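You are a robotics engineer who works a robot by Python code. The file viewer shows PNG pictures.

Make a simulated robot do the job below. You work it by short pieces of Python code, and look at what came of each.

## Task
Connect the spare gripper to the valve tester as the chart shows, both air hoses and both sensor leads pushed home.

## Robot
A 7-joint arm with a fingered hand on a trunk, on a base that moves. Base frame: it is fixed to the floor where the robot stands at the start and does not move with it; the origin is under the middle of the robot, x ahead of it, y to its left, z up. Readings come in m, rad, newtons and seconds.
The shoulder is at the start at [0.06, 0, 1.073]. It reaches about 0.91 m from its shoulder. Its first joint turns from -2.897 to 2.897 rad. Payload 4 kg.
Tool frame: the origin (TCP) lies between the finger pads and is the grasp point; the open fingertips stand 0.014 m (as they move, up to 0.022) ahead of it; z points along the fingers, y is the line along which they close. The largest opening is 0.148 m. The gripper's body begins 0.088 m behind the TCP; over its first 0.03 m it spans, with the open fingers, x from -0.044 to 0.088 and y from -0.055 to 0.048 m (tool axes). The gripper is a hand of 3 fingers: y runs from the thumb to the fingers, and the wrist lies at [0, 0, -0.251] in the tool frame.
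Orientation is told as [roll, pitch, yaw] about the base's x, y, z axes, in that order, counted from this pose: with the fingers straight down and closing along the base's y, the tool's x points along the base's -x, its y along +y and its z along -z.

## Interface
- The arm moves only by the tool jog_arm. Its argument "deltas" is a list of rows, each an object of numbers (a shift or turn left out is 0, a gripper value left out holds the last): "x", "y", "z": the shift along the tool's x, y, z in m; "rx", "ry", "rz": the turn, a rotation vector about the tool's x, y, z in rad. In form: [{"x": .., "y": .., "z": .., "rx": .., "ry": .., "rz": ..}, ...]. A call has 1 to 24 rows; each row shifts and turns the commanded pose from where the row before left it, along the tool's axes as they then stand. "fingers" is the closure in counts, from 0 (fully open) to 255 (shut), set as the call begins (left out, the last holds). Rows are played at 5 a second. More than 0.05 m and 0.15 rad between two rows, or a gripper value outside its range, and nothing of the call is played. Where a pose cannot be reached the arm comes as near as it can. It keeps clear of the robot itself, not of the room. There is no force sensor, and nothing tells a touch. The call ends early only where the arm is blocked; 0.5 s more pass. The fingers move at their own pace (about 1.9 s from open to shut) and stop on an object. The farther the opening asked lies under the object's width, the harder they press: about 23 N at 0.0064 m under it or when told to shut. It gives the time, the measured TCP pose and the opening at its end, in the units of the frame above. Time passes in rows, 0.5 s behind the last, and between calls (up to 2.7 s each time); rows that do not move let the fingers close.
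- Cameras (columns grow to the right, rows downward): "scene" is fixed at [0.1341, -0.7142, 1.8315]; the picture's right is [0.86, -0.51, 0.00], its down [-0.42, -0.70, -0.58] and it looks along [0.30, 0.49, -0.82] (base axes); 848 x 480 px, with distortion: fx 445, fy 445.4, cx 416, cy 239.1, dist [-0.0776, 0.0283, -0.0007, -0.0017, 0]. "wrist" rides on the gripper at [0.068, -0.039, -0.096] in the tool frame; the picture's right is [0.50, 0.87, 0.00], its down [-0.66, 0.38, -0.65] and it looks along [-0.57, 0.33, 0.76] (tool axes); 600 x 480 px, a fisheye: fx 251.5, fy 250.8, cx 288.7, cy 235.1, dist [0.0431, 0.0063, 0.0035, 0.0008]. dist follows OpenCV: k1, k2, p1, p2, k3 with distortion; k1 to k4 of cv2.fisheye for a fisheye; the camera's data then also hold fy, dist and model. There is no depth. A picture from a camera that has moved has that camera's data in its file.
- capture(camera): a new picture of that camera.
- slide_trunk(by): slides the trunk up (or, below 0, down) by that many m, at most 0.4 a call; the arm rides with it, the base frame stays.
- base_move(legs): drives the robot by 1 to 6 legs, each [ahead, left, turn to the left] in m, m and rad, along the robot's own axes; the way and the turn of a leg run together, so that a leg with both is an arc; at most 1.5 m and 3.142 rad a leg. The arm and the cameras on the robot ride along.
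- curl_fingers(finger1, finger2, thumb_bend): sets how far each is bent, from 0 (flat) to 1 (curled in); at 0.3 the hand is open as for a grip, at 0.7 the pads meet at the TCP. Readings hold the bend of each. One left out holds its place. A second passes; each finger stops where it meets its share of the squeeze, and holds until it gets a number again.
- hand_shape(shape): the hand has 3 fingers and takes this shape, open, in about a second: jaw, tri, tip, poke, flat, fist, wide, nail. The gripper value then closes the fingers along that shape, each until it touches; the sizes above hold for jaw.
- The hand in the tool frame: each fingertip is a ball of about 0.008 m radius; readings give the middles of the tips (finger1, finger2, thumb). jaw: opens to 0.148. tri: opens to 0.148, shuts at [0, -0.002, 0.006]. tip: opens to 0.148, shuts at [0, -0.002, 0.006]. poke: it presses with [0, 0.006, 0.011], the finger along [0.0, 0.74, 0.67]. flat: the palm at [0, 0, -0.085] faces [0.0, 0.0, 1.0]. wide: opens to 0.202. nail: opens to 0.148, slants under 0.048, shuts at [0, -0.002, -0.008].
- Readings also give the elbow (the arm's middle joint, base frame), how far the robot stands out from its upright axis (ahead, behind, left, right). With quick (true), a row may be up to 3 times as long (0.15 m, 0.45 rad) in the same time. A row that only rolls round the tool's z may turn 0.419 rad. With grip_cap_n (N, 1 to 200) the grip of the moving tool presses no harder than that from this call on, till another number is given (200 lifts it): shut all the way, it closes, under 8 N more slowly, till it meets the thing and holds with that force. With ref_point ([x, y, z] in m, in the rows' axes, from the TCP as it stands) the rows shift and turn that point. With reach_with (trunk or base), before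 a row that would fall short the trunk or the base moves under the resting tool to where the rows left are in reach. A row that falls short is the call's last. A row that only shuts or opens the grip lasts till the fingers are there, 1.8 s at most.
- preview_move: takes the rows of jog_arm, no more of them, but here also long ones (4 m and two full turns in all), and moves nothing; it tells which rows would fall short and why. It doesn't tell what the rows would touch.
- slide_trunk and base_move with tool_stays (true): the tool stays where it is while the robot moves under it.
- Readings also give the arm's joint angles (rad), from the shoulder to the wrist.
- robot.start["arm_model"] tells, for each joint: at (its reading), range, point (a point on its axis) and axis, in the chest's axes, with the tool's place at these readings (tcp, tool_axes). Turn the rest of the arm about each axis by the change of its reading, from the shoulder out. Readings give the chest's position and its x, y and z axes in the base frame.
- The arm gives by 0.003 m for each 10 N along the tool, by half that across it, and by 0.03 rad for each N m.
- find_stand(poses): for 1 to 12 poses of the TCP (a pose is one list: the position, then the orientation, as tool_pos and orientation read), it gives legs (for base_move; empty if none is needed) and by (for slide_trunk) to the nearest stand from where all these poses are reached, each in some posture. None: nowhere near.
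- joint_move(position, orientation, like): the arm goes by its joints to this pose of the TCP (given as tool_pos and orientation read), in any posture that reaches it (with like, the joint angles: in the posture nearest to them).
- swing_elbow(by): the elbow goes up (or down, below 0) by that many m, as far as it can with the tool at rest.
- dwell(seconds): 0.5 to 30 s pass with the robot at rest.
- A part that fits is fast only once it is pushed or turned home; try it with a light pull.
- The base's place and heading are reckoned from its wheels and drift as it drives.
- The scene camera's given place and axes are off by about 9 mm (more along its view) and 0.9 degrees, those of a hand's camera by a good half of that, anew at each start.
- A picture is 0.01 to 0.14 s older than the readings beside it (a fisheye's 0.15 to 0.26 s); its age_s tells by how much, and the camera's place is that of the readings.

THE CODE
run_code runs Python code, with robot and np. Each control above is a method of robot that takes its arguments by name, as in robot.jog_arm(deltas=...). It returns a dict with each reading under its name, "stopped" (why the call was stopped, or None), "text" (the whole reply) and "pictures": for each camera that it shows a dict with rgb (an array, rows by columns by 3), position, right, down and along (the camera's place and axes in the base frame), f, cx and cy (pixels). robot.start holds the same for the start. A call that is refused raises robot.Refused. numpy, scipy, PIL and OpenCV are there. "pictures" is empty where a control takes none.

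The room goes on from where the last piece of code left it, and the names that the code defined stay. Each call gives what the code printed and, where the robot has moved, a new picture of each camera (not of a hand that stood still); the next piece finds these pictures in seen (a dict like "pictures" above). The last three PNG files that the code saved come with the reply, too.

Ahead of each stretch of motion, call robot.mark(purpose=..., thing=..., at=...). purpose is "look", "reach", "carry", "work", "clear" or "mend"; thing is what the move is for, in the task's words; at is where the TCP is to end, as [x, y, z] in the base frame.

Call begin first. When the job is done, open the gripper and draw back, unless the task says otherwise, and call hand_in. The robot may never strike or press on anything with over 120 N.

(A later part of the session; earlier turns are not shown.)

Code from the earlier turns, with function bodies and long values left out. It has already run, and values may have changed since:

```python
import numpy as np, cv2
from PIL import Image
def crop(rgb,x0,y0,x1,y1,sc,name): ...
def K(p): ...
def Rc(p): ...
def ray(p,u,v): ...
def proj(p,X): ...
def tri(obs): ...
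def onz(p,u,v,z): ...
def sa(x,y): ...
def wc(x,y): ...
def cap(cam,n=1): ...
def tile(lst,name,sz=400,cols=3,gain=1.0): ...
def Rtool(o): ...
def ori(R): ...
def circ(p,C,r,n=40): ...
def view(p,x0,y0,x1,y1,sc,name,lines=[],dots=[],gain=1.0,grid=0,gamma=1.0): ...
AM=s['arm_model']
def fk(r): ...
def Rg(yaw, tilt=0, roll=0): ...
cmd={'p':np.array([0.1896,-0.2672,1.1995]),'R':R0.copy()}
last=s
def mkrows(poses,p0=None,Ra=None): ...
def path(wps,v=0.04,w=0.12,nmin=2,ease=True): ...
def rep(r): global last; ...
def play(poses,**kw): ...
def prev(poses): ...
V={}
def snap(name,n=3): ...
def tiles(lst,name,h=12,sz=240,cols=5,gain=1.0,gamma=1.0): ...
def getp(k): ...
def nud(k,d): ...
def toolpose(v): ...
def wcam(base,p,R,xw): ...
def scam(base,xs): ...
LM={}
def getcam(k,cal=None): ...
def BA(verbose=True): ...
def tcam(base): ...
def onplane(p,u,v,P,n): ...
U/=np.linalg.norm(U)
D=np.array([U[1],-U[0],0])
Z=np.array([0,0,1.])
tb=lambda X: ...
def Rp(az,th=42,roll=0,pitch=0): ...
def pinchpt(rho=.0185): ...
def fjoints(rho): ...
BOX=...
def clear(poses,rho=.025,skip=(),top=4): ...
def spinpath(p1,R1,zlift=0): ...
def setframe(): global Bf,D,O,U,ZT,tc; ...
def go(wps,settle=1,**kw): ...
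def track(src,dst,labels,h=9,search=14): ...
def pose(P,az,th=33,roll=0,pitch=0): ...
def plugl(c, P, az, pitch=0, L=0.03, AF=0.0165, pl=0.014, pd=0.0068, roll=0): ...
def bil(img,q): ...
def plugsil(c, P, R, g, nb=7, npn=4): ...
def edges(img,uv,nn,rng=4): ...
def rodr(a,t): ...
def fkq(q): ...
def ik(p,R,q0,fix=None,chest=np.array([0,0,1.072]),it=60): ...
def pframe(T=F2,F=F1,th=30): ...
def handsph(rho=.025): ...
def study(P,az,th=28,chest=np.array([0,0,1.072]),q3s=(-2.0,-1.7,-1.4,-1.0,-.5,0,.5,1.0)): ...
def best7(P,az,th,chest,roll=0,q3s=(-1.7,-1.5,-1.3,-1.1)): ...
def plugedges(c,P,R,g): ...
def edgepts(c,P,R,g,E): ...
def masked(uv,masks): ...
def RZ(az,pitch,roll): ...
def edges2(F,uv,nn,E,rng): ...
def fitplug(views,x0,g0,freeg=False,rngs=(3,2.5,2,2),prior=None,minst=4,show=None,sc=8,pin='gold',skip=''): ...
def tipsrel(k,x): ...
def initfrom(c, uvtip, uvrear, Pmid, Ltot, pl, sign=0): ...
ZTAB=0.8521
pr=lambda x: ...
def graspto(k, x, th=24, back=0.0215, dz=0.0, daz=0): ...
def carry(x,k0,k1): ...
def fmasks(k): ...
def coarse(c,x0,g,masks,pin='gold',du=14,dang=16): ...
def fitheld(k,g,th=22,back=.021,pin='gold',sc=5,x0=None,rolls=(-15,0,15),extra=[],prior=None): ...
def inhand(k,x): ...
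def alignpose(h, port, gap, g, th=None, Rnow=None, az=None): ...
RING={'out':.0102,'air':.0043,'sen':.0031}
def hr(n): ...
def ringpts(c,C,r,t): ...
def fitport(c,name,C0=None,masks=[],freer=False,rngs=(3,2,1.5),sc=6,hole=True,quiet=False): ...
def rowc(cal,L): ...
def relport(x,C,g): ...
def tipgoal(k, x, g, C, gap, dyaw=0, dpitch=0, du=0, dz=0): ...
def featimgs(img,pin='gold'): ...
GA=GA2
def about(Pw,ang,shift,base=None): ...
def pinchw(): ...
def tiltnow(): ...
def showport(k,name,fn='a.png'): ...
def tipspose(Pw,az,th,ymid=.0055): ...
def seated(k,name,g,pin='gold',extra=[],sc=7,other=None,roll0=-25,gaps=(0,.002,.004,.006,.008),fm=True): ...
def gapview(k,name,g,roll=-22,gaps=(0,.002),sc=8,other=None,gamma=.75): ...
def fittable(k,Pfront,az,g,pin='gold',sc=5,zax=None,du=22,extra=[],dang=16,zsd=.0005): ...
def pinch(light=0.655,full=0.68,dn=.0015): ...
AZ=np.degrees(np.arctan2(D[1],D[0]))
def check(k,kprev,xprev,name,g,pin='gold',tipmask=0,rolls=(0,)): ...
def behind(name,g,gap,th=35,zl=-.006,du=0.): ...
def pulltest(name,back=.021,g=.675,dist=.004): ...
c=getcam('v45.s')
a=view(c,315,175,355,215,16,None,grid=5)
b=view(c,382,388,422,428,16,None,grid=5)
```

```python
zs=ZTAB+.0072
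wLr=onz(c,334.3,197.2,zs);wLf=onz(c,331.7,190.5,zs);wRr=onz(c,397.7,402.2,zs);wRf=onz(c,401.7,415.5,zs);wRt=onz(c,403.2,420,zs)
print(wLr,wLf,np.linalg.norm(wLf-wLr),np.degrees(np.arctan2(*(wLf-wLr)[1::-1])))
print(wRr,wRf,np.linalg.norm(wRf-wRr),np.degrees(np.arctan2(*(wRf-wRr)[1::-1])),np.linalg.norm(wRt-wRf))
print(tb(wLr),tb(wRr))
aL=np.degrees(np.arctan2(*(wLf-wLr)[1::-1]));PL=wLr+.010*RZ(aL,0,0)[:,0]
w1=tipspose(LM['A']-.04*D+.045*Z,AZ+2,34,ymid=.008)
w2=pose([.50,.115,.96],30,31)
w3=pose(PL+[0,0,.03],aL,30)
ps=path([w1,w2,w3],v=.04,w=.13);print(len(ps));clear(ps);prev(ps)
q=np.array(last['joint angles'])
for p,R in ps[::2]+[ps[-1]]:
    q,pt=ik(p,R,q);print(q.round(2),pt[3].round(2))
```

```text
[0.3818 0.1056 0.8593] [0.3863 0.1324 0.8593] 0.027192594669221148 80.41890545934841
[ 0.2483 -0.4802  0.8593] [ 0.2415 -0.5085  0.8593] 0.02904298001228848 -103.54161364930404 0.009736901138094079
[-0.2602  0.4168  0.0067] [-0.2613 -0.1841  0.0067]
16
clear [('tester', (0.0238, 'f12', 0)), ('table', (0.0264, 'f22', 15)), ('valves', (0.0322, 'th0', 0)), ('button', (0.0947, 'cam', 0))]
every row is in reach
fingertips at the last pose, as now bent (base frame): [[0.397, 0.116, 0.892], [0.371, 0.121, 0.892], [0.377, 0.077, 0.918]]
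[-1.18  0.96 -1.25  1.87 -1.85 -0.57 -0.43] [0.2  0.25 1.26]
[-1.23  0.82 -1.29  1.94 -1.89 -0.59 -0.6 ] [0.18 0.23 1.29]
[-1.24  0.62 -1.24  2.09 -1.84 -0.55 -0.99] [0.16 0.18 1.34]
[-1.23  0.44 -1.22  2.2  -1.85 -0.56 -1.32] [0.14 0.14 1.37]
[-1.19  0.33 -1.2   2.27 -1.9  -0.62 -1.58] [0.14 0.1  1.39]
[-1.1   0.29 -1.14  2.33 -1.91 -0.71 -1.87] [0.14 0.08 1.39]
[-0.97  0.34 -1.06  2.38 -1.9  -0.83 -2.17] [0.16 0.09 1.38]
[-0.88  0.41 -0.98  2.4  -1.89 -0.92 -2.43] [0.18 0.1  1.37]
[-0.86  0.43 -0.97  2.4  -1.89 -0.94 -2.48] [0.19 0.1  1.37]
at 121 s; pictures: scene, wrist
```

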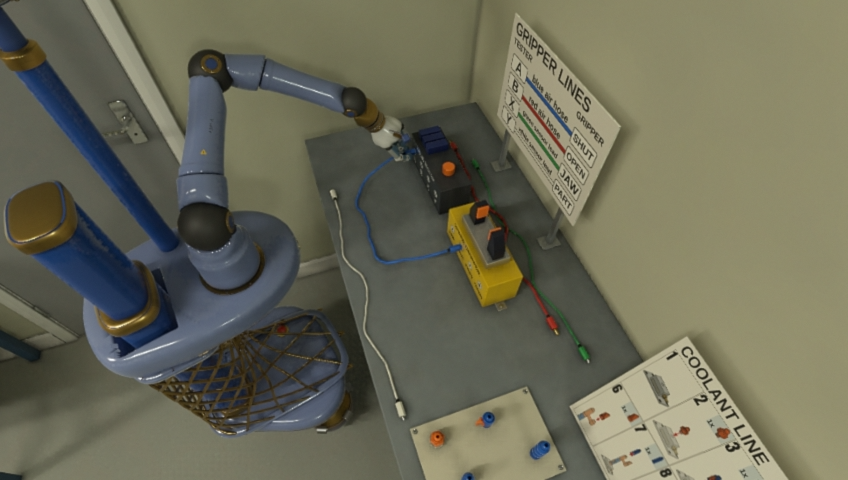

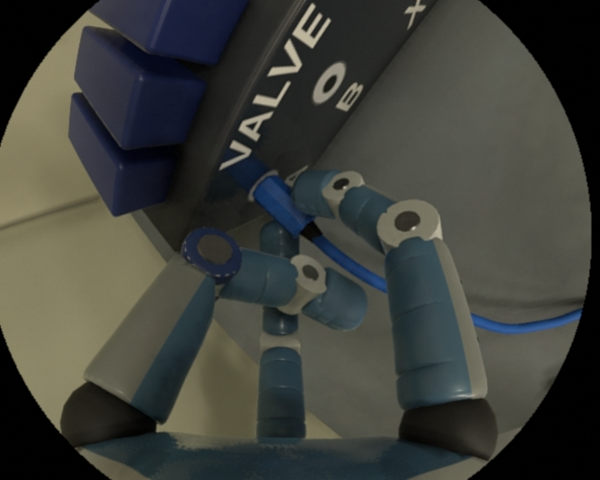

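```python
robot.mark(purpose='clear',thing='blue air hose, now home in port A',at=list(map(float,w1[0])))
rep(robot.curl_fingers(finger1=.62,finger2=.62))
play(ps[:3])
robot.mark(purpose='reach',thing='left plug of the white sensor lead',at=list(map(float,pose(PL,aL,30)[0])))
play(ps[3:]+[ps[-1]]*2)
w,sc=snap('v46')
GS=np.array([.030,.0145,.0095,.005,.0008,.001,.0072])
x=fittable('v46',wLf+.001*RZ(aL,0,0)[:,0],aL,GS,pin='silver',sc=7)
c=getcam('v46.w');u,v=np.round(proj(c,x[:3]-.012*RZ(*x[3:])[:,0]))
Image.fromarray(np.hstack([fitplug.im,view(c,u-60,v-60,u+60,v+60,7,None,gamma=.75)])).save('a.png')
```

```text
t 121.8 stopped None pos [0.6275, 0.11, 0.9173] meas-cmd mm [0.6 0.9 0.2] fk-cmd [ 0.7  1.3 -0.2] rot err deg [-0.08  0.19 -0.09]
  q [-1.154, 0.984, -1.21, 1.861, -1.815, -0.539, -0.447] bend [0.62, 0.62, 1.0] tips [[0.0199, 0.0112, 0.0064], [-0.0201, 0.0105, 0.0063], [-0.0011, 0.0281, -0.0382]] w 0.0368
t 123.0 stopped None pos [0.5995, 0.1128, 0.9647] meas-cmd mm [-0.1 -0.8  0.2] fk-cmd [-0.6  0.4 -0.6] rot err deg [-0.1  0.  -0.1]
  q [-1.234, 0.819, -1.285, 1.948, -1.899, -0.581, -0.592] bend [0.62, 0.62, 0.99] tips [[0.0199, 0.0112, 0.0064], [-0.0201, 0.0105, 0.0063], [-0.0011, 0.0281, -0.0382]] w 0.0367
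t 126.5 stopped None pos [0.3838, 0.1194, 0.9003] meas-cmd mm [-0.4 -0.8  1.3] fk-cmd [-0.2 -0.1  1.3] rot err deg [-0.05 -0.11 -0.08]
  q [-0.85, 0.426, -0.96, 2.409, -1.888, -0.93, -2.487] bend [0.62, 0.62, 0.99] tips [[0.0199, 0.0112, 0.0064], [-0.0201, 0.0105, 0.0063], [-0.0011, 0.0281, -0.0382]] w 0.0367
fit [ 0.3883  0.1326  0.8584 77.1087  0.4732 -1.2464] sd [0.25 0.14 0.52 0.44 0.45 2.18] med res 0.22 n [50]
v46 tips in plug frame mm [[-18.4, -18.9, 30.4], [-20.0, 21.1, 30.8]]
at 126 s; pictures: scene, wrist, a.png
```

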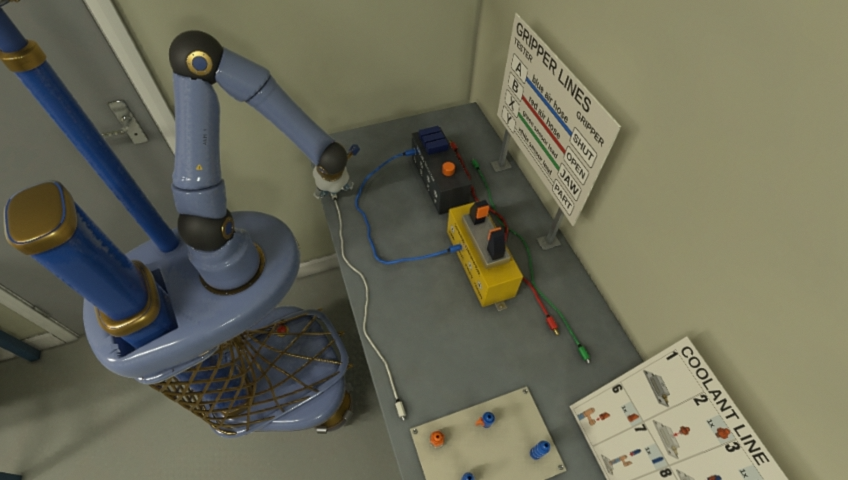

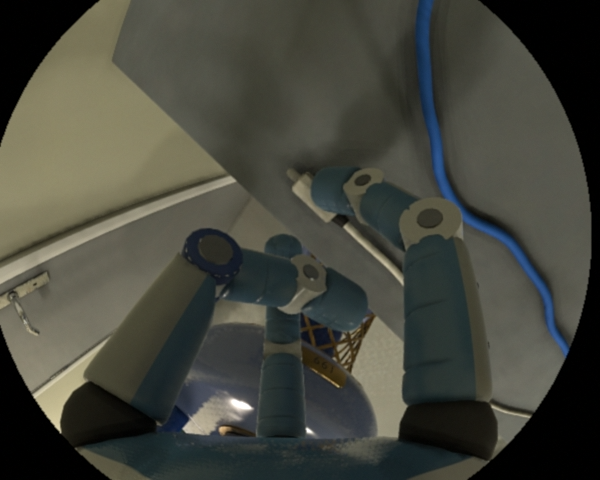

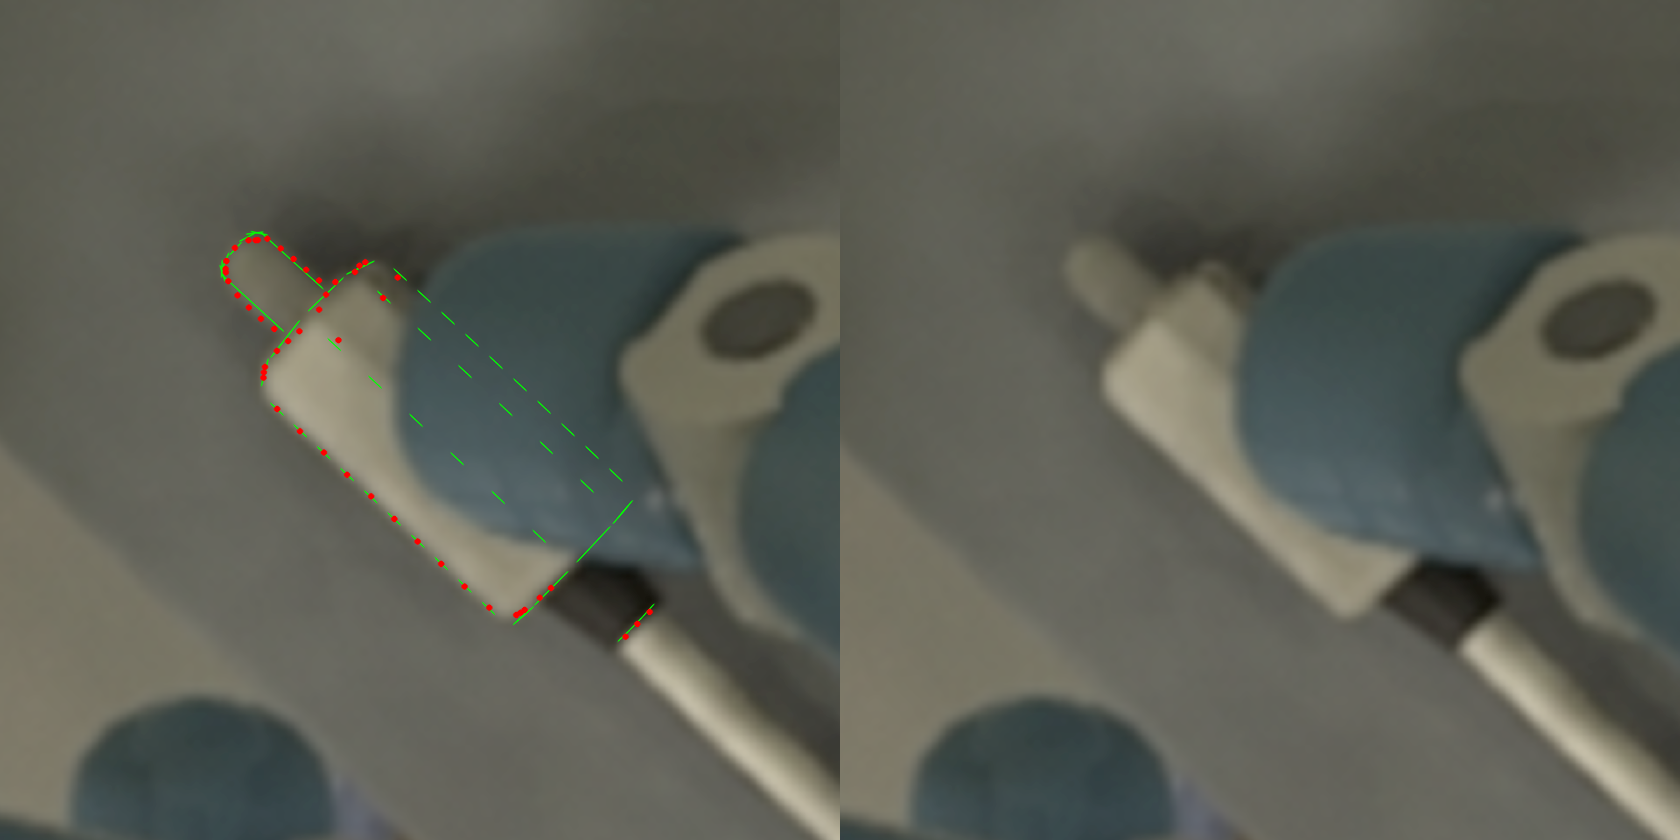

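```python
GS=np.array([.0304,.015,.0095,.0054,.0008,.002,.0072])
x=fittable('v46',x[:3],x[3],GS,pin='silver',sc=7)
zax=ZTAB+.0077
x_,g_=fitplug([(c,fmasks('v46'))],x,GS,freeg=True,pin='silver',prior=lambda x:[(x[2]-zax)/.0002,(x[4]-.5)/.4,x[5]/5])
tg=graspto('v46',x,th=30,back=.024,dz=.0005);print(tg[0]-cmd['p'])
go([(tg[0]+.012*Z,tg[1]),tg],v=.012,settle=2)
w,sc=snap('v47');x=fittable('v47',x[:3],x[3],GS,pin='silver',sc=7);im=fitplug.im;c=getcam('v47.w')
x_,g_=fitplug([(c,fmasks('v47'))],x,GS,freeg=True,pin='silver',sc=7,prior=lambda x:[(x[2]-zax)/.0002,(x[4]-.5)/.4,x[5]/5])
u,v=np.round(proj(c,x[:3]-.012*RZ(*x[3:])[:,0]))
Image.fromarray(np.hstack([fitplug.im,view(c,u-60,v-60,u+60,v+60,7,None,gamma=.75)])).save('a.png')
```

```text
fit [ 0.3876  0.1332  0.8566 77.495   0.6012 -3.8602] sd [0.26 0.18 0.61 0.4  0.46 1.82] med res 0.19 n [49]
v46 tips in plug frame mm [[-18.7, -19.6, 32.2], [-20.1, 20.4, 32.6]]
fit [ 0.3888  0.1323  0.8598 77.0314  0.727   0.7003] sd [0.11 0.07 0.21 0.38 0.51 1.97] med res 0.11 n [50]
g [29.4961 14.1165  9.2292  5.5914  0.8     2.      7.5174] [0. 0. 0.]
[-0.0003 -0.0042 -0.0319]
t 128.3 stopped None pos [0.3834, 0.1163, 0.8704] meas-cmd mm [-0.5  0.3  3.3] fk-cmd [ 0.3 -0.3  2.2] rot err deg [ 0.12 -0.09  0.1 ]
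  q [-0.785, 0.531, -0.902, 2.436, -1.73, -0.941, -2.613] bend [0.62, 0.63, 1.0] tips [[0.019, 0.012, 0.0048], [-0.0191, 0.0112, 0.0062], [-0.0011, 0.0281, -0.0382]] w 0.0354
fit [ 0.3876  0.1336  0.857  76.2582  1.443  -0.2137] sd [0.21 0.09 0.35 0.35 0.46 0.86] med res 0.29 n [82]
v47 tips in plug frame mm [[-25.5, -19.9, 3.0], [-25.0, 18.2, 2.2]]
fit [ 0.389   0.1326  0.8598 76.1356  1.3358  1.4625] sd [0.1  0.05 0.17 0.32 0.44 0.64] med res 0.14 n [85]
g [29.8487 14.1687  8.7988  5.5762  0.8     2.      7.4119] [0. 0. 0.]
at 128 s; pictures: scene, wrist, a.png
```

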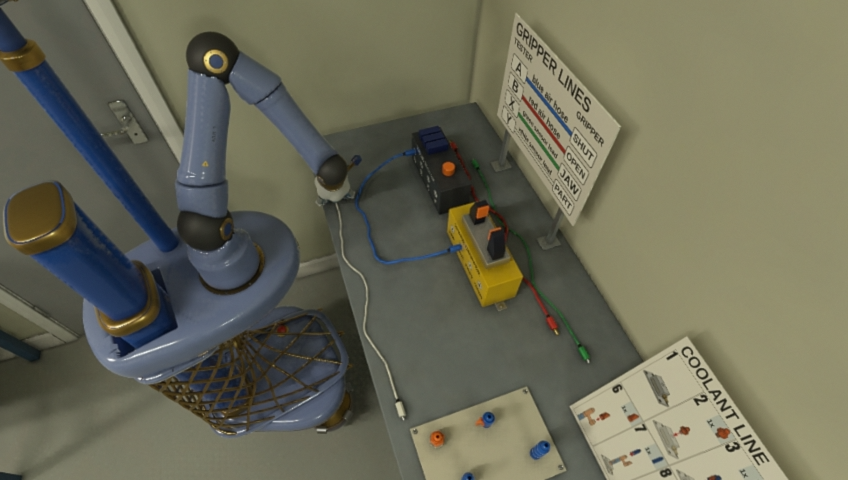

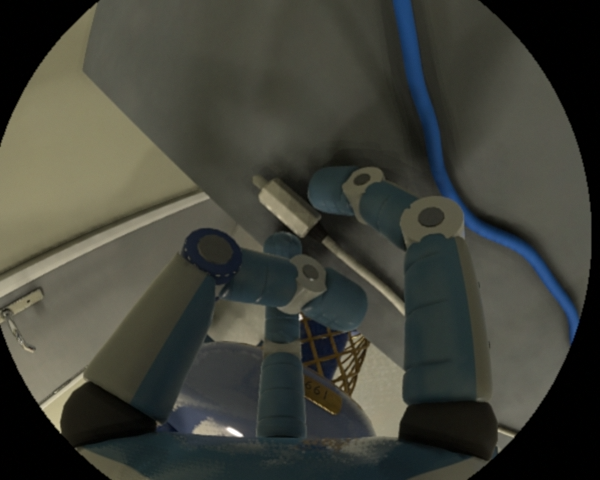

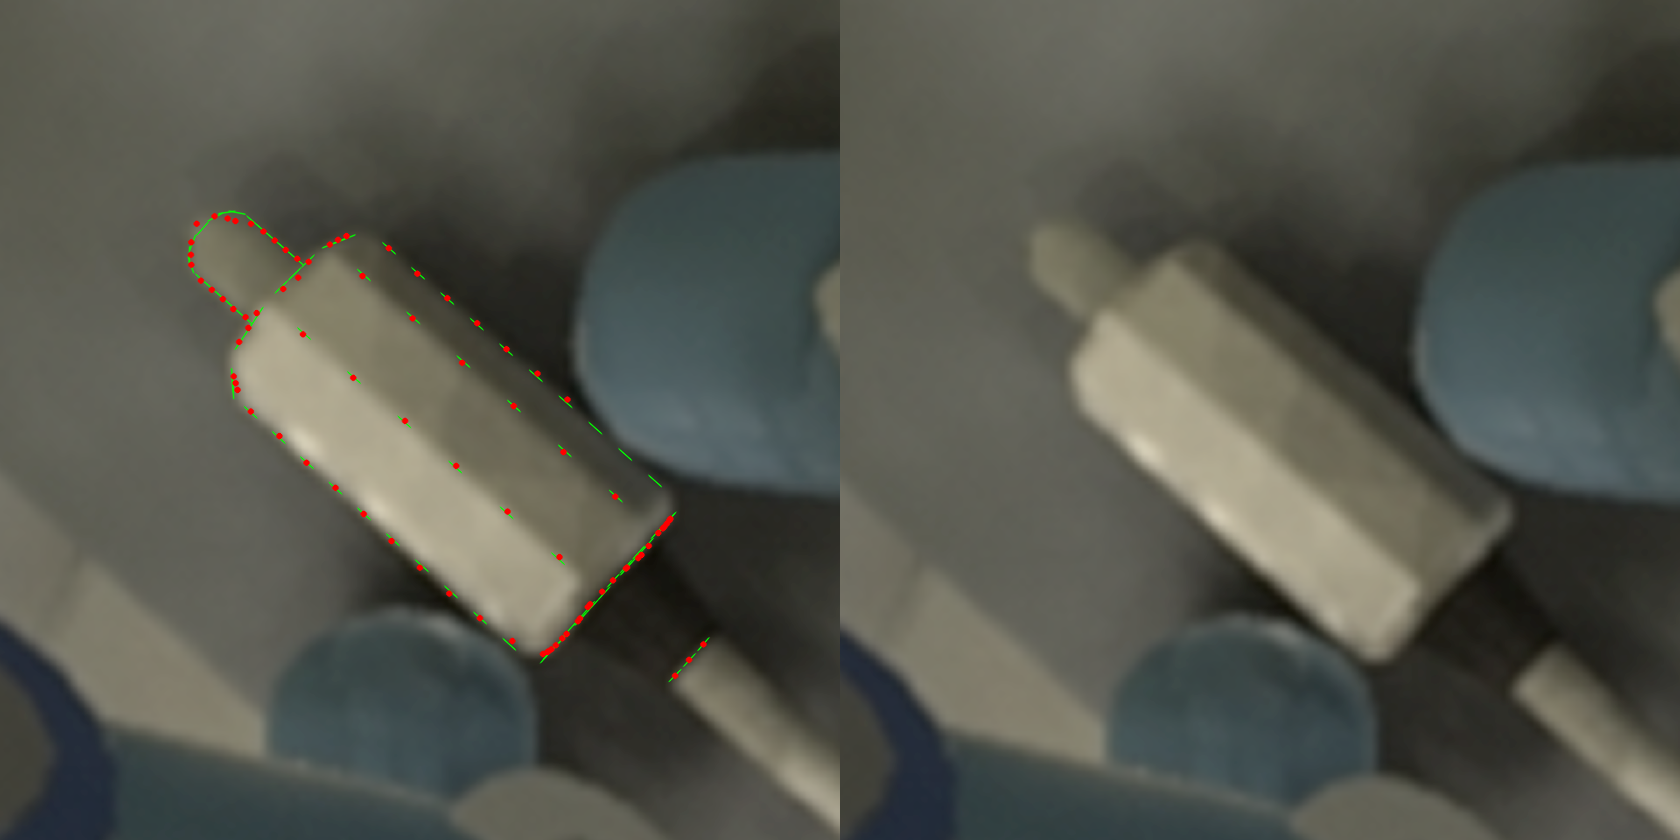

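```python
GS=np.array([.0301,.0143,.0089,.0056,.0008,.0018,.0074])
x=fittable('v47',x_[:3],x_[3],GS,pin='silver',sc=7)
tg=graspto('v47',x,th=30,back=.024,dz=.0005);print((tg[0]-cmd['p'])*1e3)
tg=(tg[0]+.0006*Z,tg[1])
go([tg],v=.004,nmin=1,settle=0)
pinch(light=.658,full=.684)
robot.mark(purpose='carry',thing='left plug of the white sensor lead, to port Y',at=list(map(float,pose(LM['Y']-.022*D,AZ,30)[0])))
go([(cmd['p']+.035*Z+.008*D,None)],v=.015,settle=2)
w,sc=snap('v48');x=fitheld('v48',GS,th=30,pin='silver',sc=7);c=getcam('v48.w')
u,v=np.round(proj(c,x[:3]-.012*RZ(*x[3:])[:,0]))
Image.fromarray(np.hstack([fitplug.im,view(c,u-60,v-60,u+60,v+60,7,None,gamma=.75)])).save('a.png')
```

```text
fit [ 0.3886  0.133   0.859  76.1126  1.3246  1.4032] sd [0.14 0.06 0.24 0.33 0.45 0.64] med res 0.16 n [84]
v47 tips in plug frame mm [[-25.1, -18.9, 1.0], [-24.7, 19.3, 0.2]]
[0.5815 0.5263 1.5712]
t 129.0 stopped None pos [0.3855, 0.1171, 0.8701] meas-cmd mm [1.  0.5 0.8] fk-cmd [1.  0.7 0. ] rot err deg [ 0.15 -0.21 -0.18]
  q [-0.794, 0.522, -0.901, 2.447, -1.707, -0.925, -2.599] bend [0.62, 0.62, 1.0] tips [[0.021, 0.0098, 0.0058], [-0.0202, 0.0108, 0.0047], [-0.0011, 0.0281, -0.0382]] w 0.0375
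t 130.3 stopped None pos [0.3856, 0.1172, 0.8702] meas-cmd mm [1.1 0.6 0.9] fk-cmd [ 1.2  0.3 -0.1] rot err deg [ 0.15 -0.21 -0.07]
  q [-0.794, 0.522, -0.901, 2.447, -1.707, -0.923, -2.601] bend [0.66, 0.64, 1.0] tips [[0.0137, 0.0077, 0.0071], [-0.0167, 0.0088, 0.0052], [-0.0011, 0.0281, -0.0382]] w 0.0359
t 131.0 stopped None pos [0.3846, 0.1162, 0.8694] meas-cmd mm [ 0.1 -0.4  1.6] fk-cmd [ 1.5 -0.4  0.8] rot err deg [ 0.13 -0.27 -0.07]
  q [-0.789, 0.525, -0.899, 2.447, -1.703, -0.925, -2.606] bend [0.66, 0.65, 1.0] tips [[0.0119, 0.0071, 0.0062], [-0.0156, 0.0076, 0.0061], [-0.0011, 0.0281, -0.0382]] w 0.0359
t 132.5 stopped None pos [0.3841, 0.1168, 0.8693] meas-cmd mm [-0.4  0.2  1.5] fk-cmd [1.8 0.3 1.3] rot err deg [ 0.23 -0.12 -0.18]
  q [-0.789, 0.525, -0.899, 2.445, -1.705, -0.927, -2.604] bend [0.66, 0.66, 1.0] tips [[0.0118, 0.0077, 0.007], [-0.0127, 0.0075, 0.0077], [0.0008, 0.0279, -0.0392]] w 0.0374
t 134.1 stopped None pos [0.392, 0.1143, 0.9033] meas-cmd mm [-0.3 -0.5  0.5] fk-cmd [-0.1 -0.3  1.2] rot err deg [ 0.2  -0.23 -0.24]
  q [-0.869, 0.428, -0.995, 2.409, -1.857, -0.925, -2.447] bend [0.64, 0.64, 1.0] tips [[0.0123, 0.0117, 0.008], [-0.0131, 0.0125, 0.0079], [0.0008, 0.0279, -0.0392]] w 0.0367
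fit [ 0.3963  0.1282  0.8876 72.8609  0.2483 -0.0958] sd [0.2  0.12 0.33 0.68 0.97 0.9 ] med res 0.17 n [55] score 6.98
v48 tips in plug frame mm [[-19.6, -12.7, 3.2], [-21.7, 12.6, 2.8]]
at 134 s; pictures: scene, wrist, a.png
```

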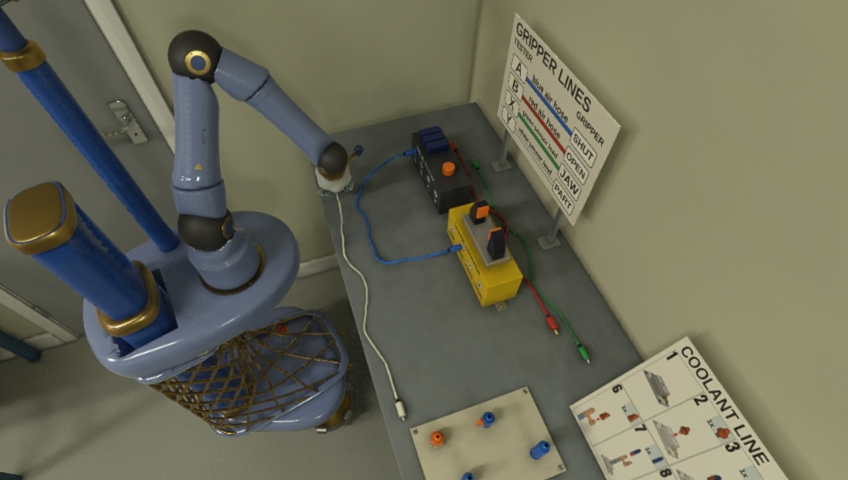

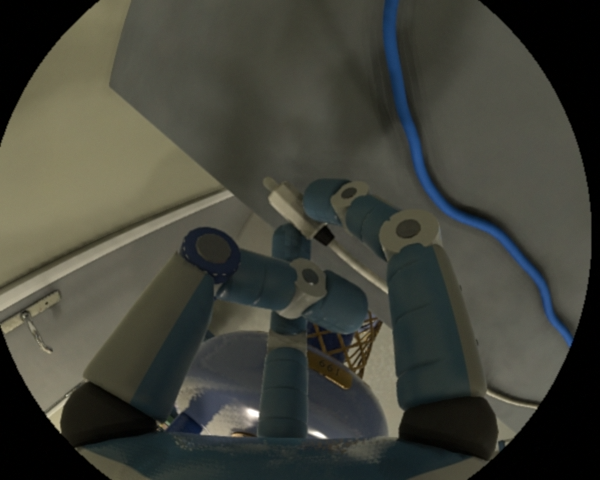

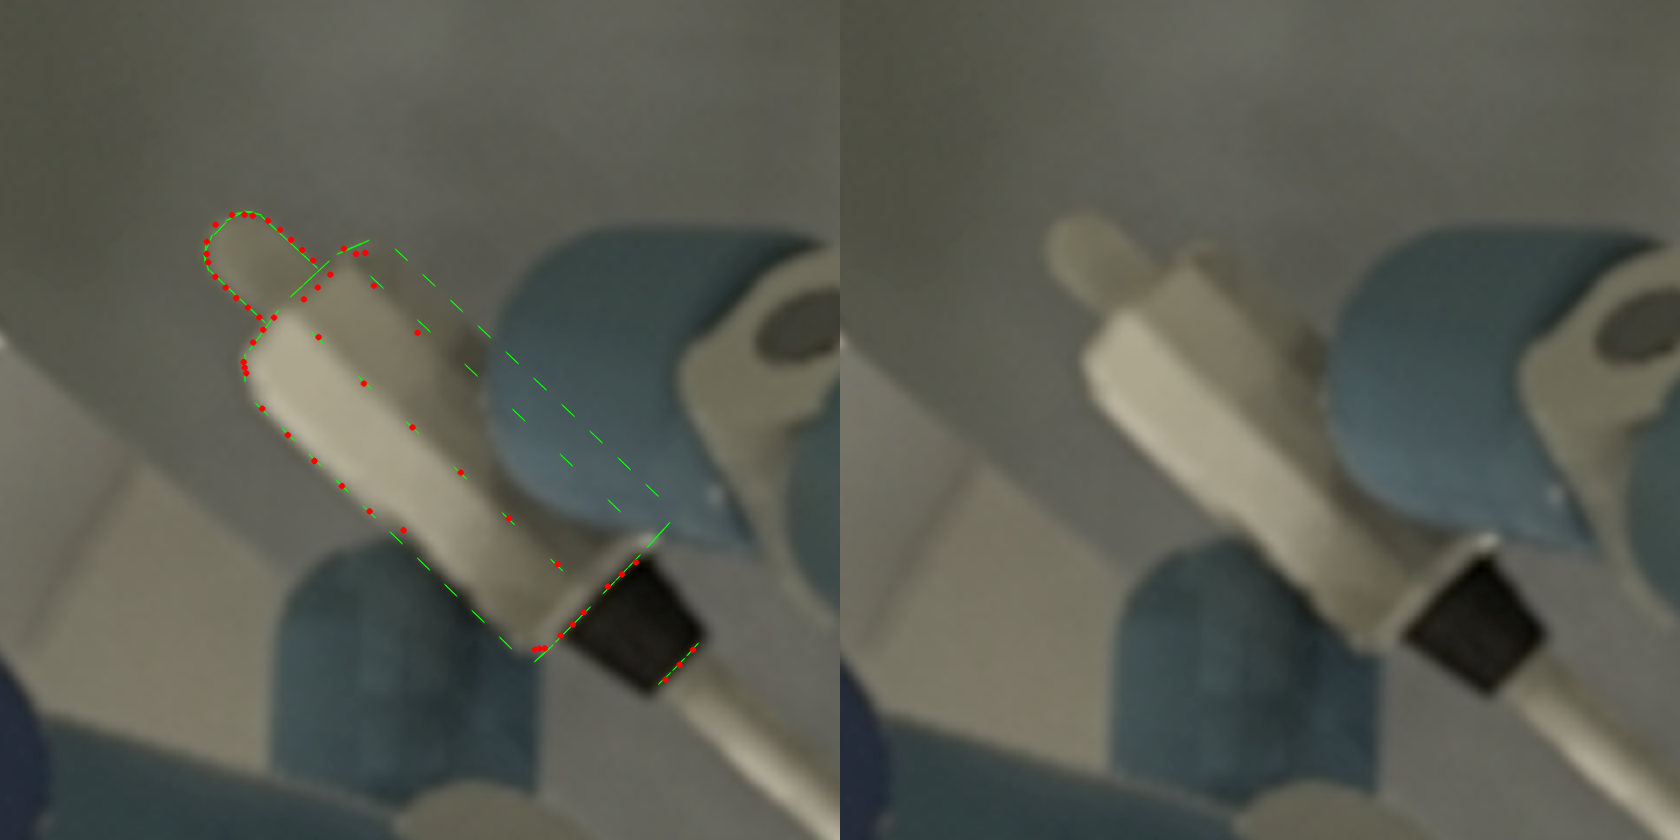

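```python
for k in V:
    r=V[k].get('r',{})
    if 'bend' in r: print(k,r['t'],r['bend'],r['fingertips'][:2],r['tool_pos'])
x48=x.copy()
w,sc=snap('v48b');x=fitheld('v48b',GS,x0=x48,pin='silver',sc=7,rolls=(0,))
```

```text
v0 0.0 [0.3, 0.3, 0.3] [[0.0718, 0.0415, 0.0064], [-0.0706, 0.0408, 0.0056]] [0.1892, -0.2675, 1.1983]
v1 2.5 [0.44, 0.44, 0.45] [[0.0478, 0.0277, 0.006], [-0.0476, 0.0284, 0.006]] [0.3518, -0.3643, 1.0845]
v2 5.8 [0.69, 0.69, 0.56] [[0.0089, 0.0053, 0.0062], [-0.0088, 0.0044, 0.0059]] [0.4787, -0.4444, 0.9508]
v2b 7.1 [0.87, 0.61, 0.61] [[-0.0168, -0.01, -0.0189], [-0.0222, 0.0135, 0.0052]] [0.4787, -0.4444, 0.9508]
v3 11.8 [1.0, 0.61, 0.62] [[-0.018, -0.0118, -0.0448], [-0.0222, 0.0135, 0.0052]] [0.4769, -0.46, 0.9125]
v3b 12.6 [1.0, 0.61, 0.61] [[-0.018, -0.0118, -0.0448], [-0.0222, 0.0135, 0.0052]] [0.4771, -0.4598, 0.9126]
v3c 16.9 [0.58, 0.58, 0.57] [[0.0272, 0.015, 0.0049], [-0.0271, 0.0151, 0.0062]] [0.4771, -0.4599, 0.9125]
v4 19.7 [0.87, 0.61, 0.62] [[-0.0133, -0.0083, -0.0211], [-0.0209, 0.0119, 0.0056]] [0.4796, -0.4589, 0.8899]
v5 22.8 [1.0, 0.61, 0.57] [[-0.0181, -0.0108, -0.0464], [-0.0209, 0.0119, 0.0056]] [0.4804, -0.4627, 0.882]
v6 24.3 [1.0, 0.61, 0.57] [[-0.0181, -0.0108, -0.0464], [-0.0209, 0.0119, 0.0056]] [0.4805, -0.4638, 0.8694]
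v7 25.6 [1.0, 0.58, 0.86] [[-0.0181, -0.0108, -0.0464], [-0.02, 0.0162, 0.0125]] [0.4803, -0.465, 0.8729]
v8 29.4 [0.6, 0.6, 0.6] [[0.0234, 0.0126, 0.0065], [-0.0232, 0.0126, 0.0063]] [0.4821, -0.4642, 0.9066]
v9 32.2 [0.6, 0.6, 1.0] [[0.0234, 0.0126, 0.0065], [-0.0232, 0.0126, 0.0063]] [0.4821, -0.4642, 0.9066]
v10 38.9 [0.6, 0.6, 1.0] [[0.0234, 0.0126, 0.0065], [-0.0234, 0.0137, 0.0061]] [0.5003, -0.4698, 0.9555]
v11 41.5 [0.62, 0.62, 1.0] [[0.0196, 0.0112, 0.0055], [-0.0204, 0.0105, 0.0062]] [0.504, -0.4703, 0.8842]
v12 42.9 [0.62, 0.62, 1.0] [[0.0196, 0.0112, 0.0055], [-0.0204, 0.0105, 0.0062]] [0.5047, -0.4685, 0.8728]
v13 44.2 [0.68, 0.64, 1.0] [[0.0105, 0.0047, 0.007], [-0.0154, 0.0045, 0.0092]] [0.5046, -0.4685, 0.8731]
v14 46.2 [0.69, 0.64, 1.0] [[0.0064, 0.0069, 0.0059], [-0.0153, 0.0042, 0.0096]] [0.4937, -0.4676, 0.9116]
v15 49.5 [0.61, 0.61, 1.0] [[0.0213, 0.0127, 0.0065], [-0.021, 0.0119, 0.0063]] [0.4826, -0.4642, 0.8765]
v16 51.3 [0.61, 0.61, 1.0] [[0.0213, 0.0127, 0.0065], [-0.022, 0.0136, 0.0052]] [0.4848, -0.4629, 0.8691]
v17 52.6 [0.63, 0.66, 1.0] [[0.0184, 0.0132, 0.0047], [-0.0129, 0.0118, 0.0034]] [0.4849, -0.4631, 0.8687]
v18 54.2 [0.65, 0.65, 1.0] [[0.0133, 0.0058, 0.0069], [-0.0141, 0.0049, 0.0075]] [0.4851, -0.463, 0.869]
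v19 55.7 [0.69, 0.63, 1.0] [[0.0097, 0.0049, 0.005], [-0.0175, 0.0071, 0.0093]] [0.4824, -0.4612, 0.9044]
v20 59.6 [0.69, 0.63, 1.0] [[0.0097, 0.0049, 0.005], [-0.0175, 0.0071, 0.0093]] [0.4686, -0.2264, 0.9181]
v21 61.2 [0.69, 0.63, 1.0] [[0.0097, 0.0049, 0.005], [-0.0175, 0.0071, 0.0093]] [0.5249, -0.2394, 0.9136]
v22 63.0 [0.69, 0.61, 1.0] [[0.0065, 0.0072, 0.0047], [-0.0194, 0.009, 0.0098]] [0.5412, -0.2431, 0.9155]
v23 64.1 [0.7, 0.62, 0.99] [[0.0078, 0.0058, 0.0049], [-0.0185, 0.0069, 0.0098]] [0.5339, -0.2411, 0.9147]
v24 65.9 [0.7, 0.62, 1.0] [[0.0078, 0.0058, 0.0049], [-0.0184, 0.0084, 0.0098]] [0.5412, -0.246, 0.9157]
v25 68.0 [0.69, 0.61, 1.0] [[0.0064, 0.0082, 0.0049], [-0.02, 0.0106, 0.0103]] [0.5488, -0.2469, 0.9191]
v26 69.8 [0.7, 0.6, 0.99] [[0.0063, 0.0085, 0.0047], [-0.02, 0.0117, 0.0093]] [0.5528, -0.2489, 0.9196]
v27 73.3 [0.6, 0.6, 0.99] [[0.0226, 0.0134, 0.0055], [-0.023, 0.0126, 0.0062]] [0.5264, -0.2342, 0.9153]
v28 75.3 [0.68, 0.68, 1.0] [[0.0078, 0.0051, 0.0075], [-0.0079, 0.0037, 0.007]] [0.5277, -0.2341, 0.9096]
v29 77.9 [0.67, 0.67, 1.0] [[0.0103, 0.0068, 0.0087], [-0.0112, 0.0052, 0.0079]] [0.5268, -0.2353, 0.9149]
v30 80.1 [0.66, 0.67, 1.0] [[0.0114, 0.0052, 0.0078], [-0.0113, 0.0049, 0.0073]] [0.5332, -0.2378, 0.9159]
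v31 81.4 [0.66, 0.64, 1.0] [[0.0088, 0.0101, 0.0092], [-0.0159, 0.0056, 0.0099]] [0.5396, -0.2389, 0.9153]
v32 85.4 [0.66, 0.66, 1.0] [[0.0139, 0.0055, 0.0071], [-0.0136, 0.0063, 0.0069]] [0.5493, -0.2413, 0.9163]
v33 91.5 [0.62, 0.62, 0.99] [[0.0198, 0.0124, 0.0063], [-0.0195, 0.0116, 0.0054]] [0.5073, 0.2472, 0.8967]
v34 93.2 [0.62, 0.62, 1.0] [[0.0198, 0.0124, 0.0063], [-0.0195, 0.0116, 0.0054]] [0.5078, 0.2465, 0.8702]
v35 97.6 [0.64, 0.64, 1.0] [[0.0139, 0.0098, 0.0088], [-0.0123, 0.0111, 0.0094]] [0.5062, 0.244, 0.9028]
v36 100.9 [0.64, 0.64, 1.0] [[0.0139, 0.0098, 0.0088], [-0.013, 0.0118, 0.0091]] [0.5734, 0.1215, 0.9236]
v37 102.4 [0.64, 0.64, 1.0] [[0.0139, 0.0098, 0.0088], [-0.013, 0.0118, 0.0091]] [0.6121, 0.111, 0.9223]
v38 104.2 [0.64, 0.64, 0.99] [[0.0139, 0.0098, 0.0088], [-0.013, 0.0118, 0.0091]] [0.6196, 0.1095, 0.9206]
v39 105.8 [0.62, 0.63, 1.0] [[0.0141, 0.0146, 0.0095], [-0.0127, 0.0157, 0.0082]] [0.6312, 0.1079, 0.9221]
v40 108.6 [0.69, 0.69, 1.0] [[0.0122, -0.0012, 0.0054], [-0.0108, -0.0001, 0.0062]] [0.6378, 0.1067, 0.922]
v41 113.0 [0.68, 0.68, 1.0] [[0.011, 0.0063, 0.0058], [-0.0107, 0.0055, 0.006]] [0.6038, 0.1135, 0.9104]
v42 113.0 [0.68, 0.68, 1.0] [[0.011, 0.0063, 0.0058], [-0.0107, 0.0055, 0.006]] [0.6038, 0.1135, 0.9104]
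v43 114.3 [0.68, 0.67, 1.0] [[0.0094, 0.006, 0.0067], [-0.0101, 0.0053, 0.0067]] [0.6082, 0.1134, 0.9133]
v44 116.0 [0.67, 0.68, 1.0] [[0.0122, 0.0061, 0.0071], [-0.0102, 0.0056, 0.0073]] [0.616, 0.1128, 0.9148]
v45 120.8 [0.66, 0.67, 1.0] [[0.0139, 0.0051, 0.0057], [-0.0132, 0.0046, 0.0066]] [0.6277, 0.1098, 0.9152]
v46 126.5 [0.62, 0.62, 0.99] [[0.0199, 0.0112, 0.0064], [-0.0201, 0.0105, 0.0063]] [0.3838, 0.1194, 0.9003]
v47 128.3 [0.62, 0.63, 1.0] [[0.019, 0.012, 0.0048], [-0.0191, 0.0112, 0.0062]] [0.3834, 0.1163, 0.8704]
v48 134.1 [0.64, 0.64, 1.0] [[0.0123, 0.0117, 0.008], [-0.0131, 0.0125, 0.0079]] [0.392, 0.1143, 0.9033]
fit [ 0.3963  0.1282  0.8876 72.8819  0.2562 -0.0939] sd [0.2  0.12 0.33 0.68 0.97 0.9 ] med res 0.14 n [55] score 7.04
v48b tips in plug frame mm [[-19.6, -12.7, 3.2], [-21.7, 12.6, 2.8]]
at 134 s; pictures: none, as the robot has not moved
```

```python
BOX['plugA']=([-.04,tb(LM['A'])[1]-.008,.046],[0,tb(LM['A'])[1]+.008,.064]);BOX['plugSHUT']=([-.04,tb(LM['SHUT'])[1]-.008,.046],[0,tb(LM['SHUT'])[1]+.008,.064])
h=inhand('v48b',x);xw=x.copy()
tg=alignpose(h,LM['Y'],.035,GS,th=30)
mid=pose([.47,.04,.955],35,30)
mid2=pose(LM['Y']-.10*D+.02*U+.022*Z,AZ+8,30)
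ps=path([mid,mid2,tg],v=.035,w=.12);print(len(ps));clear(ps)
play(ps+[ps[-1]]*2)
w,sc=snap('v49');x=fitheld('v49',GS,x0=carry(xw,'v48b','v49'),pin='silver',sc=7,rolls=(-8,0,8));c=getcam('v49.w');relport(x,LM['Y'],GS);im=fitplug.im
RING['out']=.0102
C,uv=fitport(c,'Y',freer=True,sc=10);im2=fitport.im;C2,uv2=fitport(c,'X',freer=True,sc=10)
Image.fromarray(np.hstack([im[:600+240],np.vstack([cv2.resize(im2,(420,420)),cv2.resize(fitport.im,(420,420))])])).save('a.png')
```

```text
16
clear [('table', (0.0359, 'f22', 0)), ('tester', (0.0512, 'th0', 15)), ('button', (0.0738, 'th0', 15)), ('yellow', (0.0859, 'f12', 15))]
t 137.7 stopped None pos [0.5522, -0.0548, 0.9241] meas-cmd mm [-1.1 -1.6  0.6] fk-cmd [ 0.2 -1.4  2.2] rot err deg [ 0.01  0.07 -0.01]
  q [-0.859, 0.682, -1.178, 2.15, -1.677, -0.557, -1.143] bend [0.64, 0.64, 1.0] tips [[0.0123, 0.0117, 0.008], [-0.0131, 0.0125, 0.0079], [0.0008, 0.0279, -0.0392]] w 0.0365
fit [  0.5671  -0.0574   0.9094 -12.3683   0.1822  -0.2614] sd [0.1  0.16 0.29 0.74 1.   2.15] med res 0.18 n [48] score 7.46
v49 tips in plug frame mm [[-19.7, -12.8, 3.2], [-21.6, 12.5, 2.9]]
pin tip vs port (d,u,z) mm [-34.79  -1.14   1.88] yaw off 0.4 pitch 0.2
Y px 222.1 140.54 C-LM (d,u,z) mm [ 0.18 -0.23 -0.01] r [10.22  3.21] n [32, 32]
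X px 188.93 209.76 C-LM (d,u,z) mm [0.19 0.   0.13] r [10.24  3.3 ] n [32, 32]
at 138 s; pictures: scene, wrist, a.png
```

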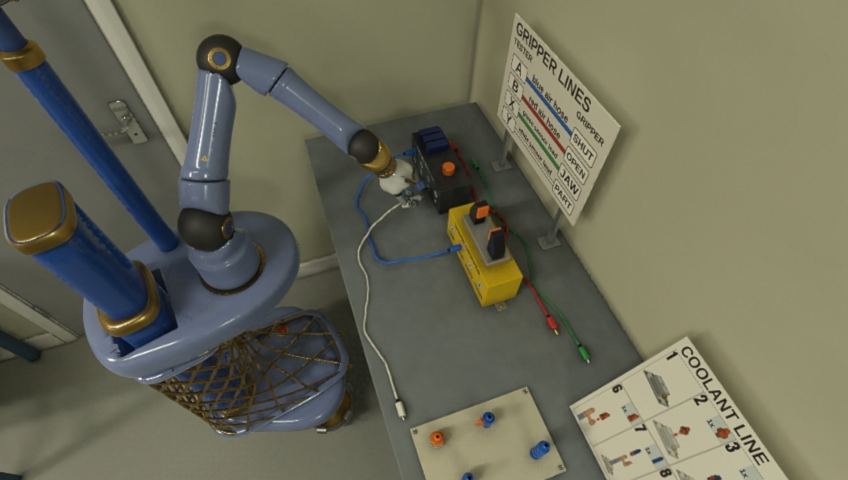

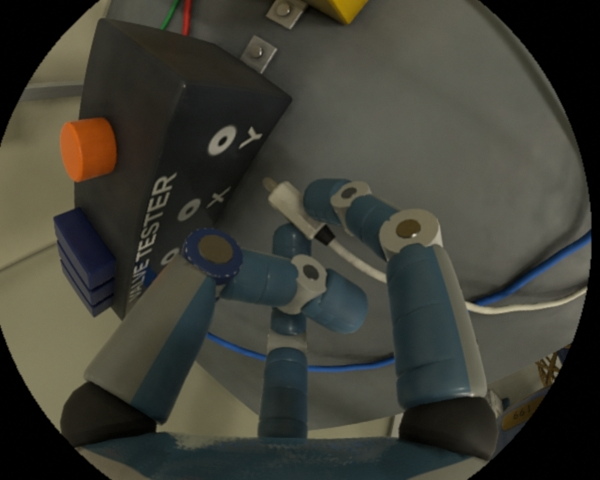

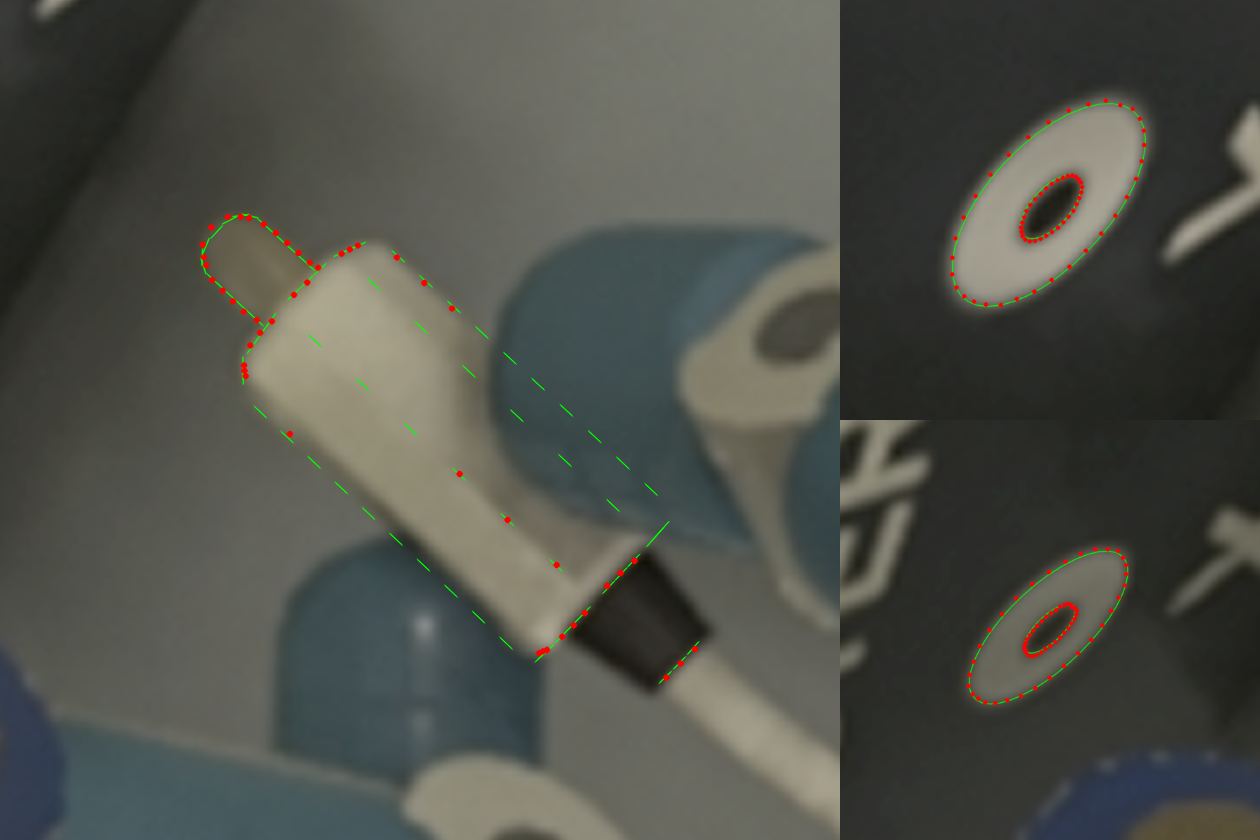

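```python
xw=x.copy()
tg=tipgoal('v49',x,GS,LM['Y'],.004,dyaw=AZ-x[3],dpitch=-x[4],dz=.0006,du=-.0004)
go([tg],v=.012,settle=2)
w,sc=snap('v50');x,C,C2=check('v50','v49',xw,'Y',GS,pin='silver')
```

```text
t 139.6 stopped None pos [0.5828, -0.0604, 0.923] meas-cmd mm [-0.8 -1.3  0.7] fk-cmd [-0.9 -0.8  1.6] rot err deg [-0.03 -0.11  0.35]
  q [-0.785, 0.745, -1.141, 2.042, -1.705, -0.599, -1.082] bend [0.64, 0.64, 1.0] tips [[0.0123, 0.0117, 0.008], [-0.0131, 0.0125, 0.0079], [0.0008, 0.0279, -0.0392]] w 0.0363
fit [  0.597   -0.0624   0.9069 -10.4161   1.6305  -8.1167] sd [0.09 0.21 0.33 0.64 0.88 1.36] med res 0.24 n [47] score 6.69
v50 tips in plug frame mm [[-20.1, -12.2, 4.0], [-21.1, 13.1, 3.7]]
Y px 259.3 174.28 C-LM (d,u,z) mm [-0.74  0.21 -0.16] r [10.1   3.16] n [30, 31]
Y px 259.29 174.29 C-LM (d,u,z) mm [-0.35  0.83 -1.25] r [10.2  3.2] n [30, 32]
ray-corrected: pin tip vs port (d,u,z) mm [-3.79  0.68 -0.24] yaw off 2.3 pitch 1.6
size-depth:   pin tip vs port (d,u,z) mm [-4.19  0.05  0.85] yaw off 2.3 pitch 1.6
at 140 s; pictures: scene, wrist, a.png
```

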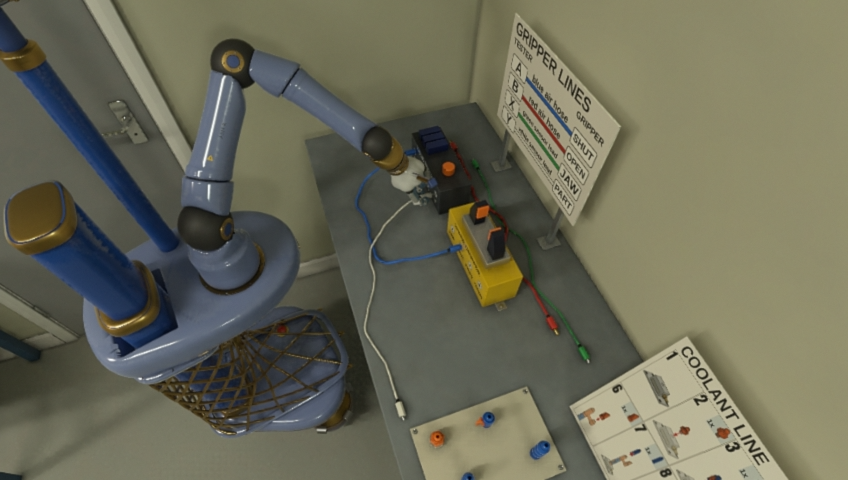

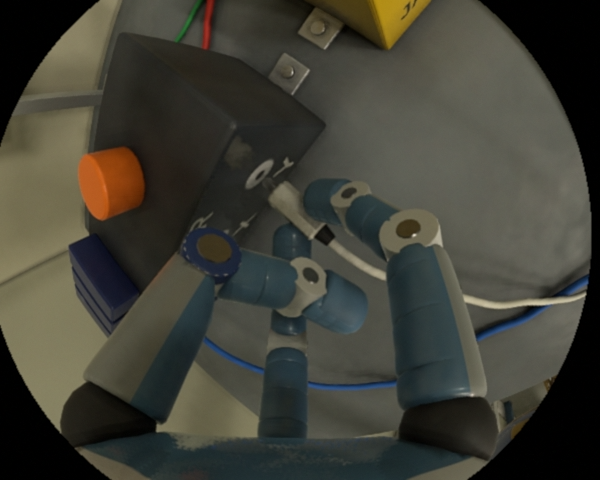

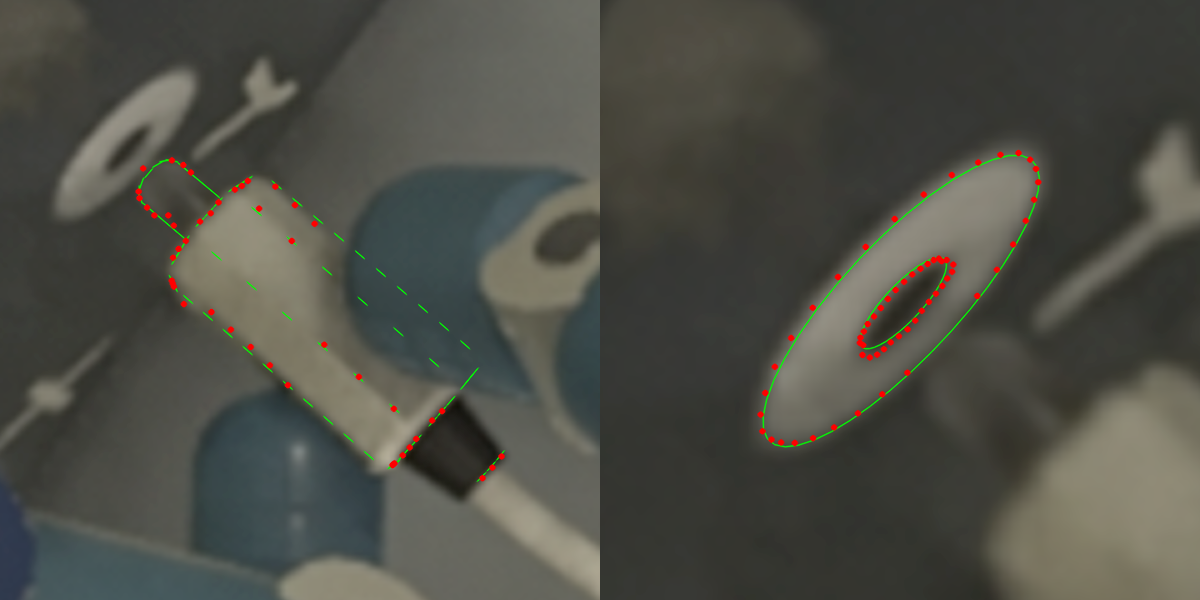

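```python
xc=carry(xw,'v49','v50');e1_=relport(xc,C,GS);e2_=relport(xc,C2,GS);e3_=relport(xc,LM['Y'],GS)
e=(e1_+e3_)/2;print(e)
robot.mark(purpose='work',thing='push the white sensor lead home in port Y',at=list(map(float,cmd['p']+.013*D)))
go([(cmd['p']+.002*D-1e-3*(e[1]*U+e[2]*Z)*.8,None),(cmd['p']+.010*D-1e-3*(e[1]*U+e[2]*Z)*.8,None)],v=.003,settle=2)
w,sc=snap('v51');x=seated('v51','Y',GS,pin='silver',roll0=0,other='none');c=getcam('v51.w')
u,v=np.round(proj(c,x[:3]-.014*RZ(*x[3:])[:,0]))
Image.fromarray(np.hstack([seated.im,view(c,u-55,v-55,u+55,v+55,7,None,gamma=.75)])).save('a.png')
```

```text
pin tip vs port (d,u,z) mm [-3.79  0.32 -0.14] yaw off 0.4 pitch 0.1
pin tip vs port (d,u,z) mm [-4.19 -0.3   0.94] yaw off 0.4 pitch 0.1
pin tip vs port (d,u,z) mm [-4.53  0.54 -0.3 ] yaw off 0.4 pitch 0.1
[-4.1619  0.4306 -0.2231]
t 141.5 stopped None pos [0.5907, -0.0614, 0.9232] meas-cmd mm [-2.6  0.2  0.7] fk-cmd [-2.6 -0.8  1.9] rot err deg [-0.07  0.02  0.23]
  q [-0.764, 0.763, -1.134, 2.007, -1.723, -0.613, -1.058] bend [0.64, 0.64, 1.0] tips [[0.0127, 0.014, 0.0081], [-0.0128, 0.0143, 0.0081], [0.0008, 0.0279, -0.0392]] w 0.0359
view offset [0. 0. 0.] own ring [-0.5 -0.2 -0.2]
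gap 8.0 mm yaw 1.0 pitch -0.7 roll -0 off 0.2 -1.3 score 7.6
v51 tips in plug frame mm [[-19.4, -13.5, 3.4], [-20.5, 12.0, 3.2]]
at 141 s; pictures: scene, wrist, a.png
```

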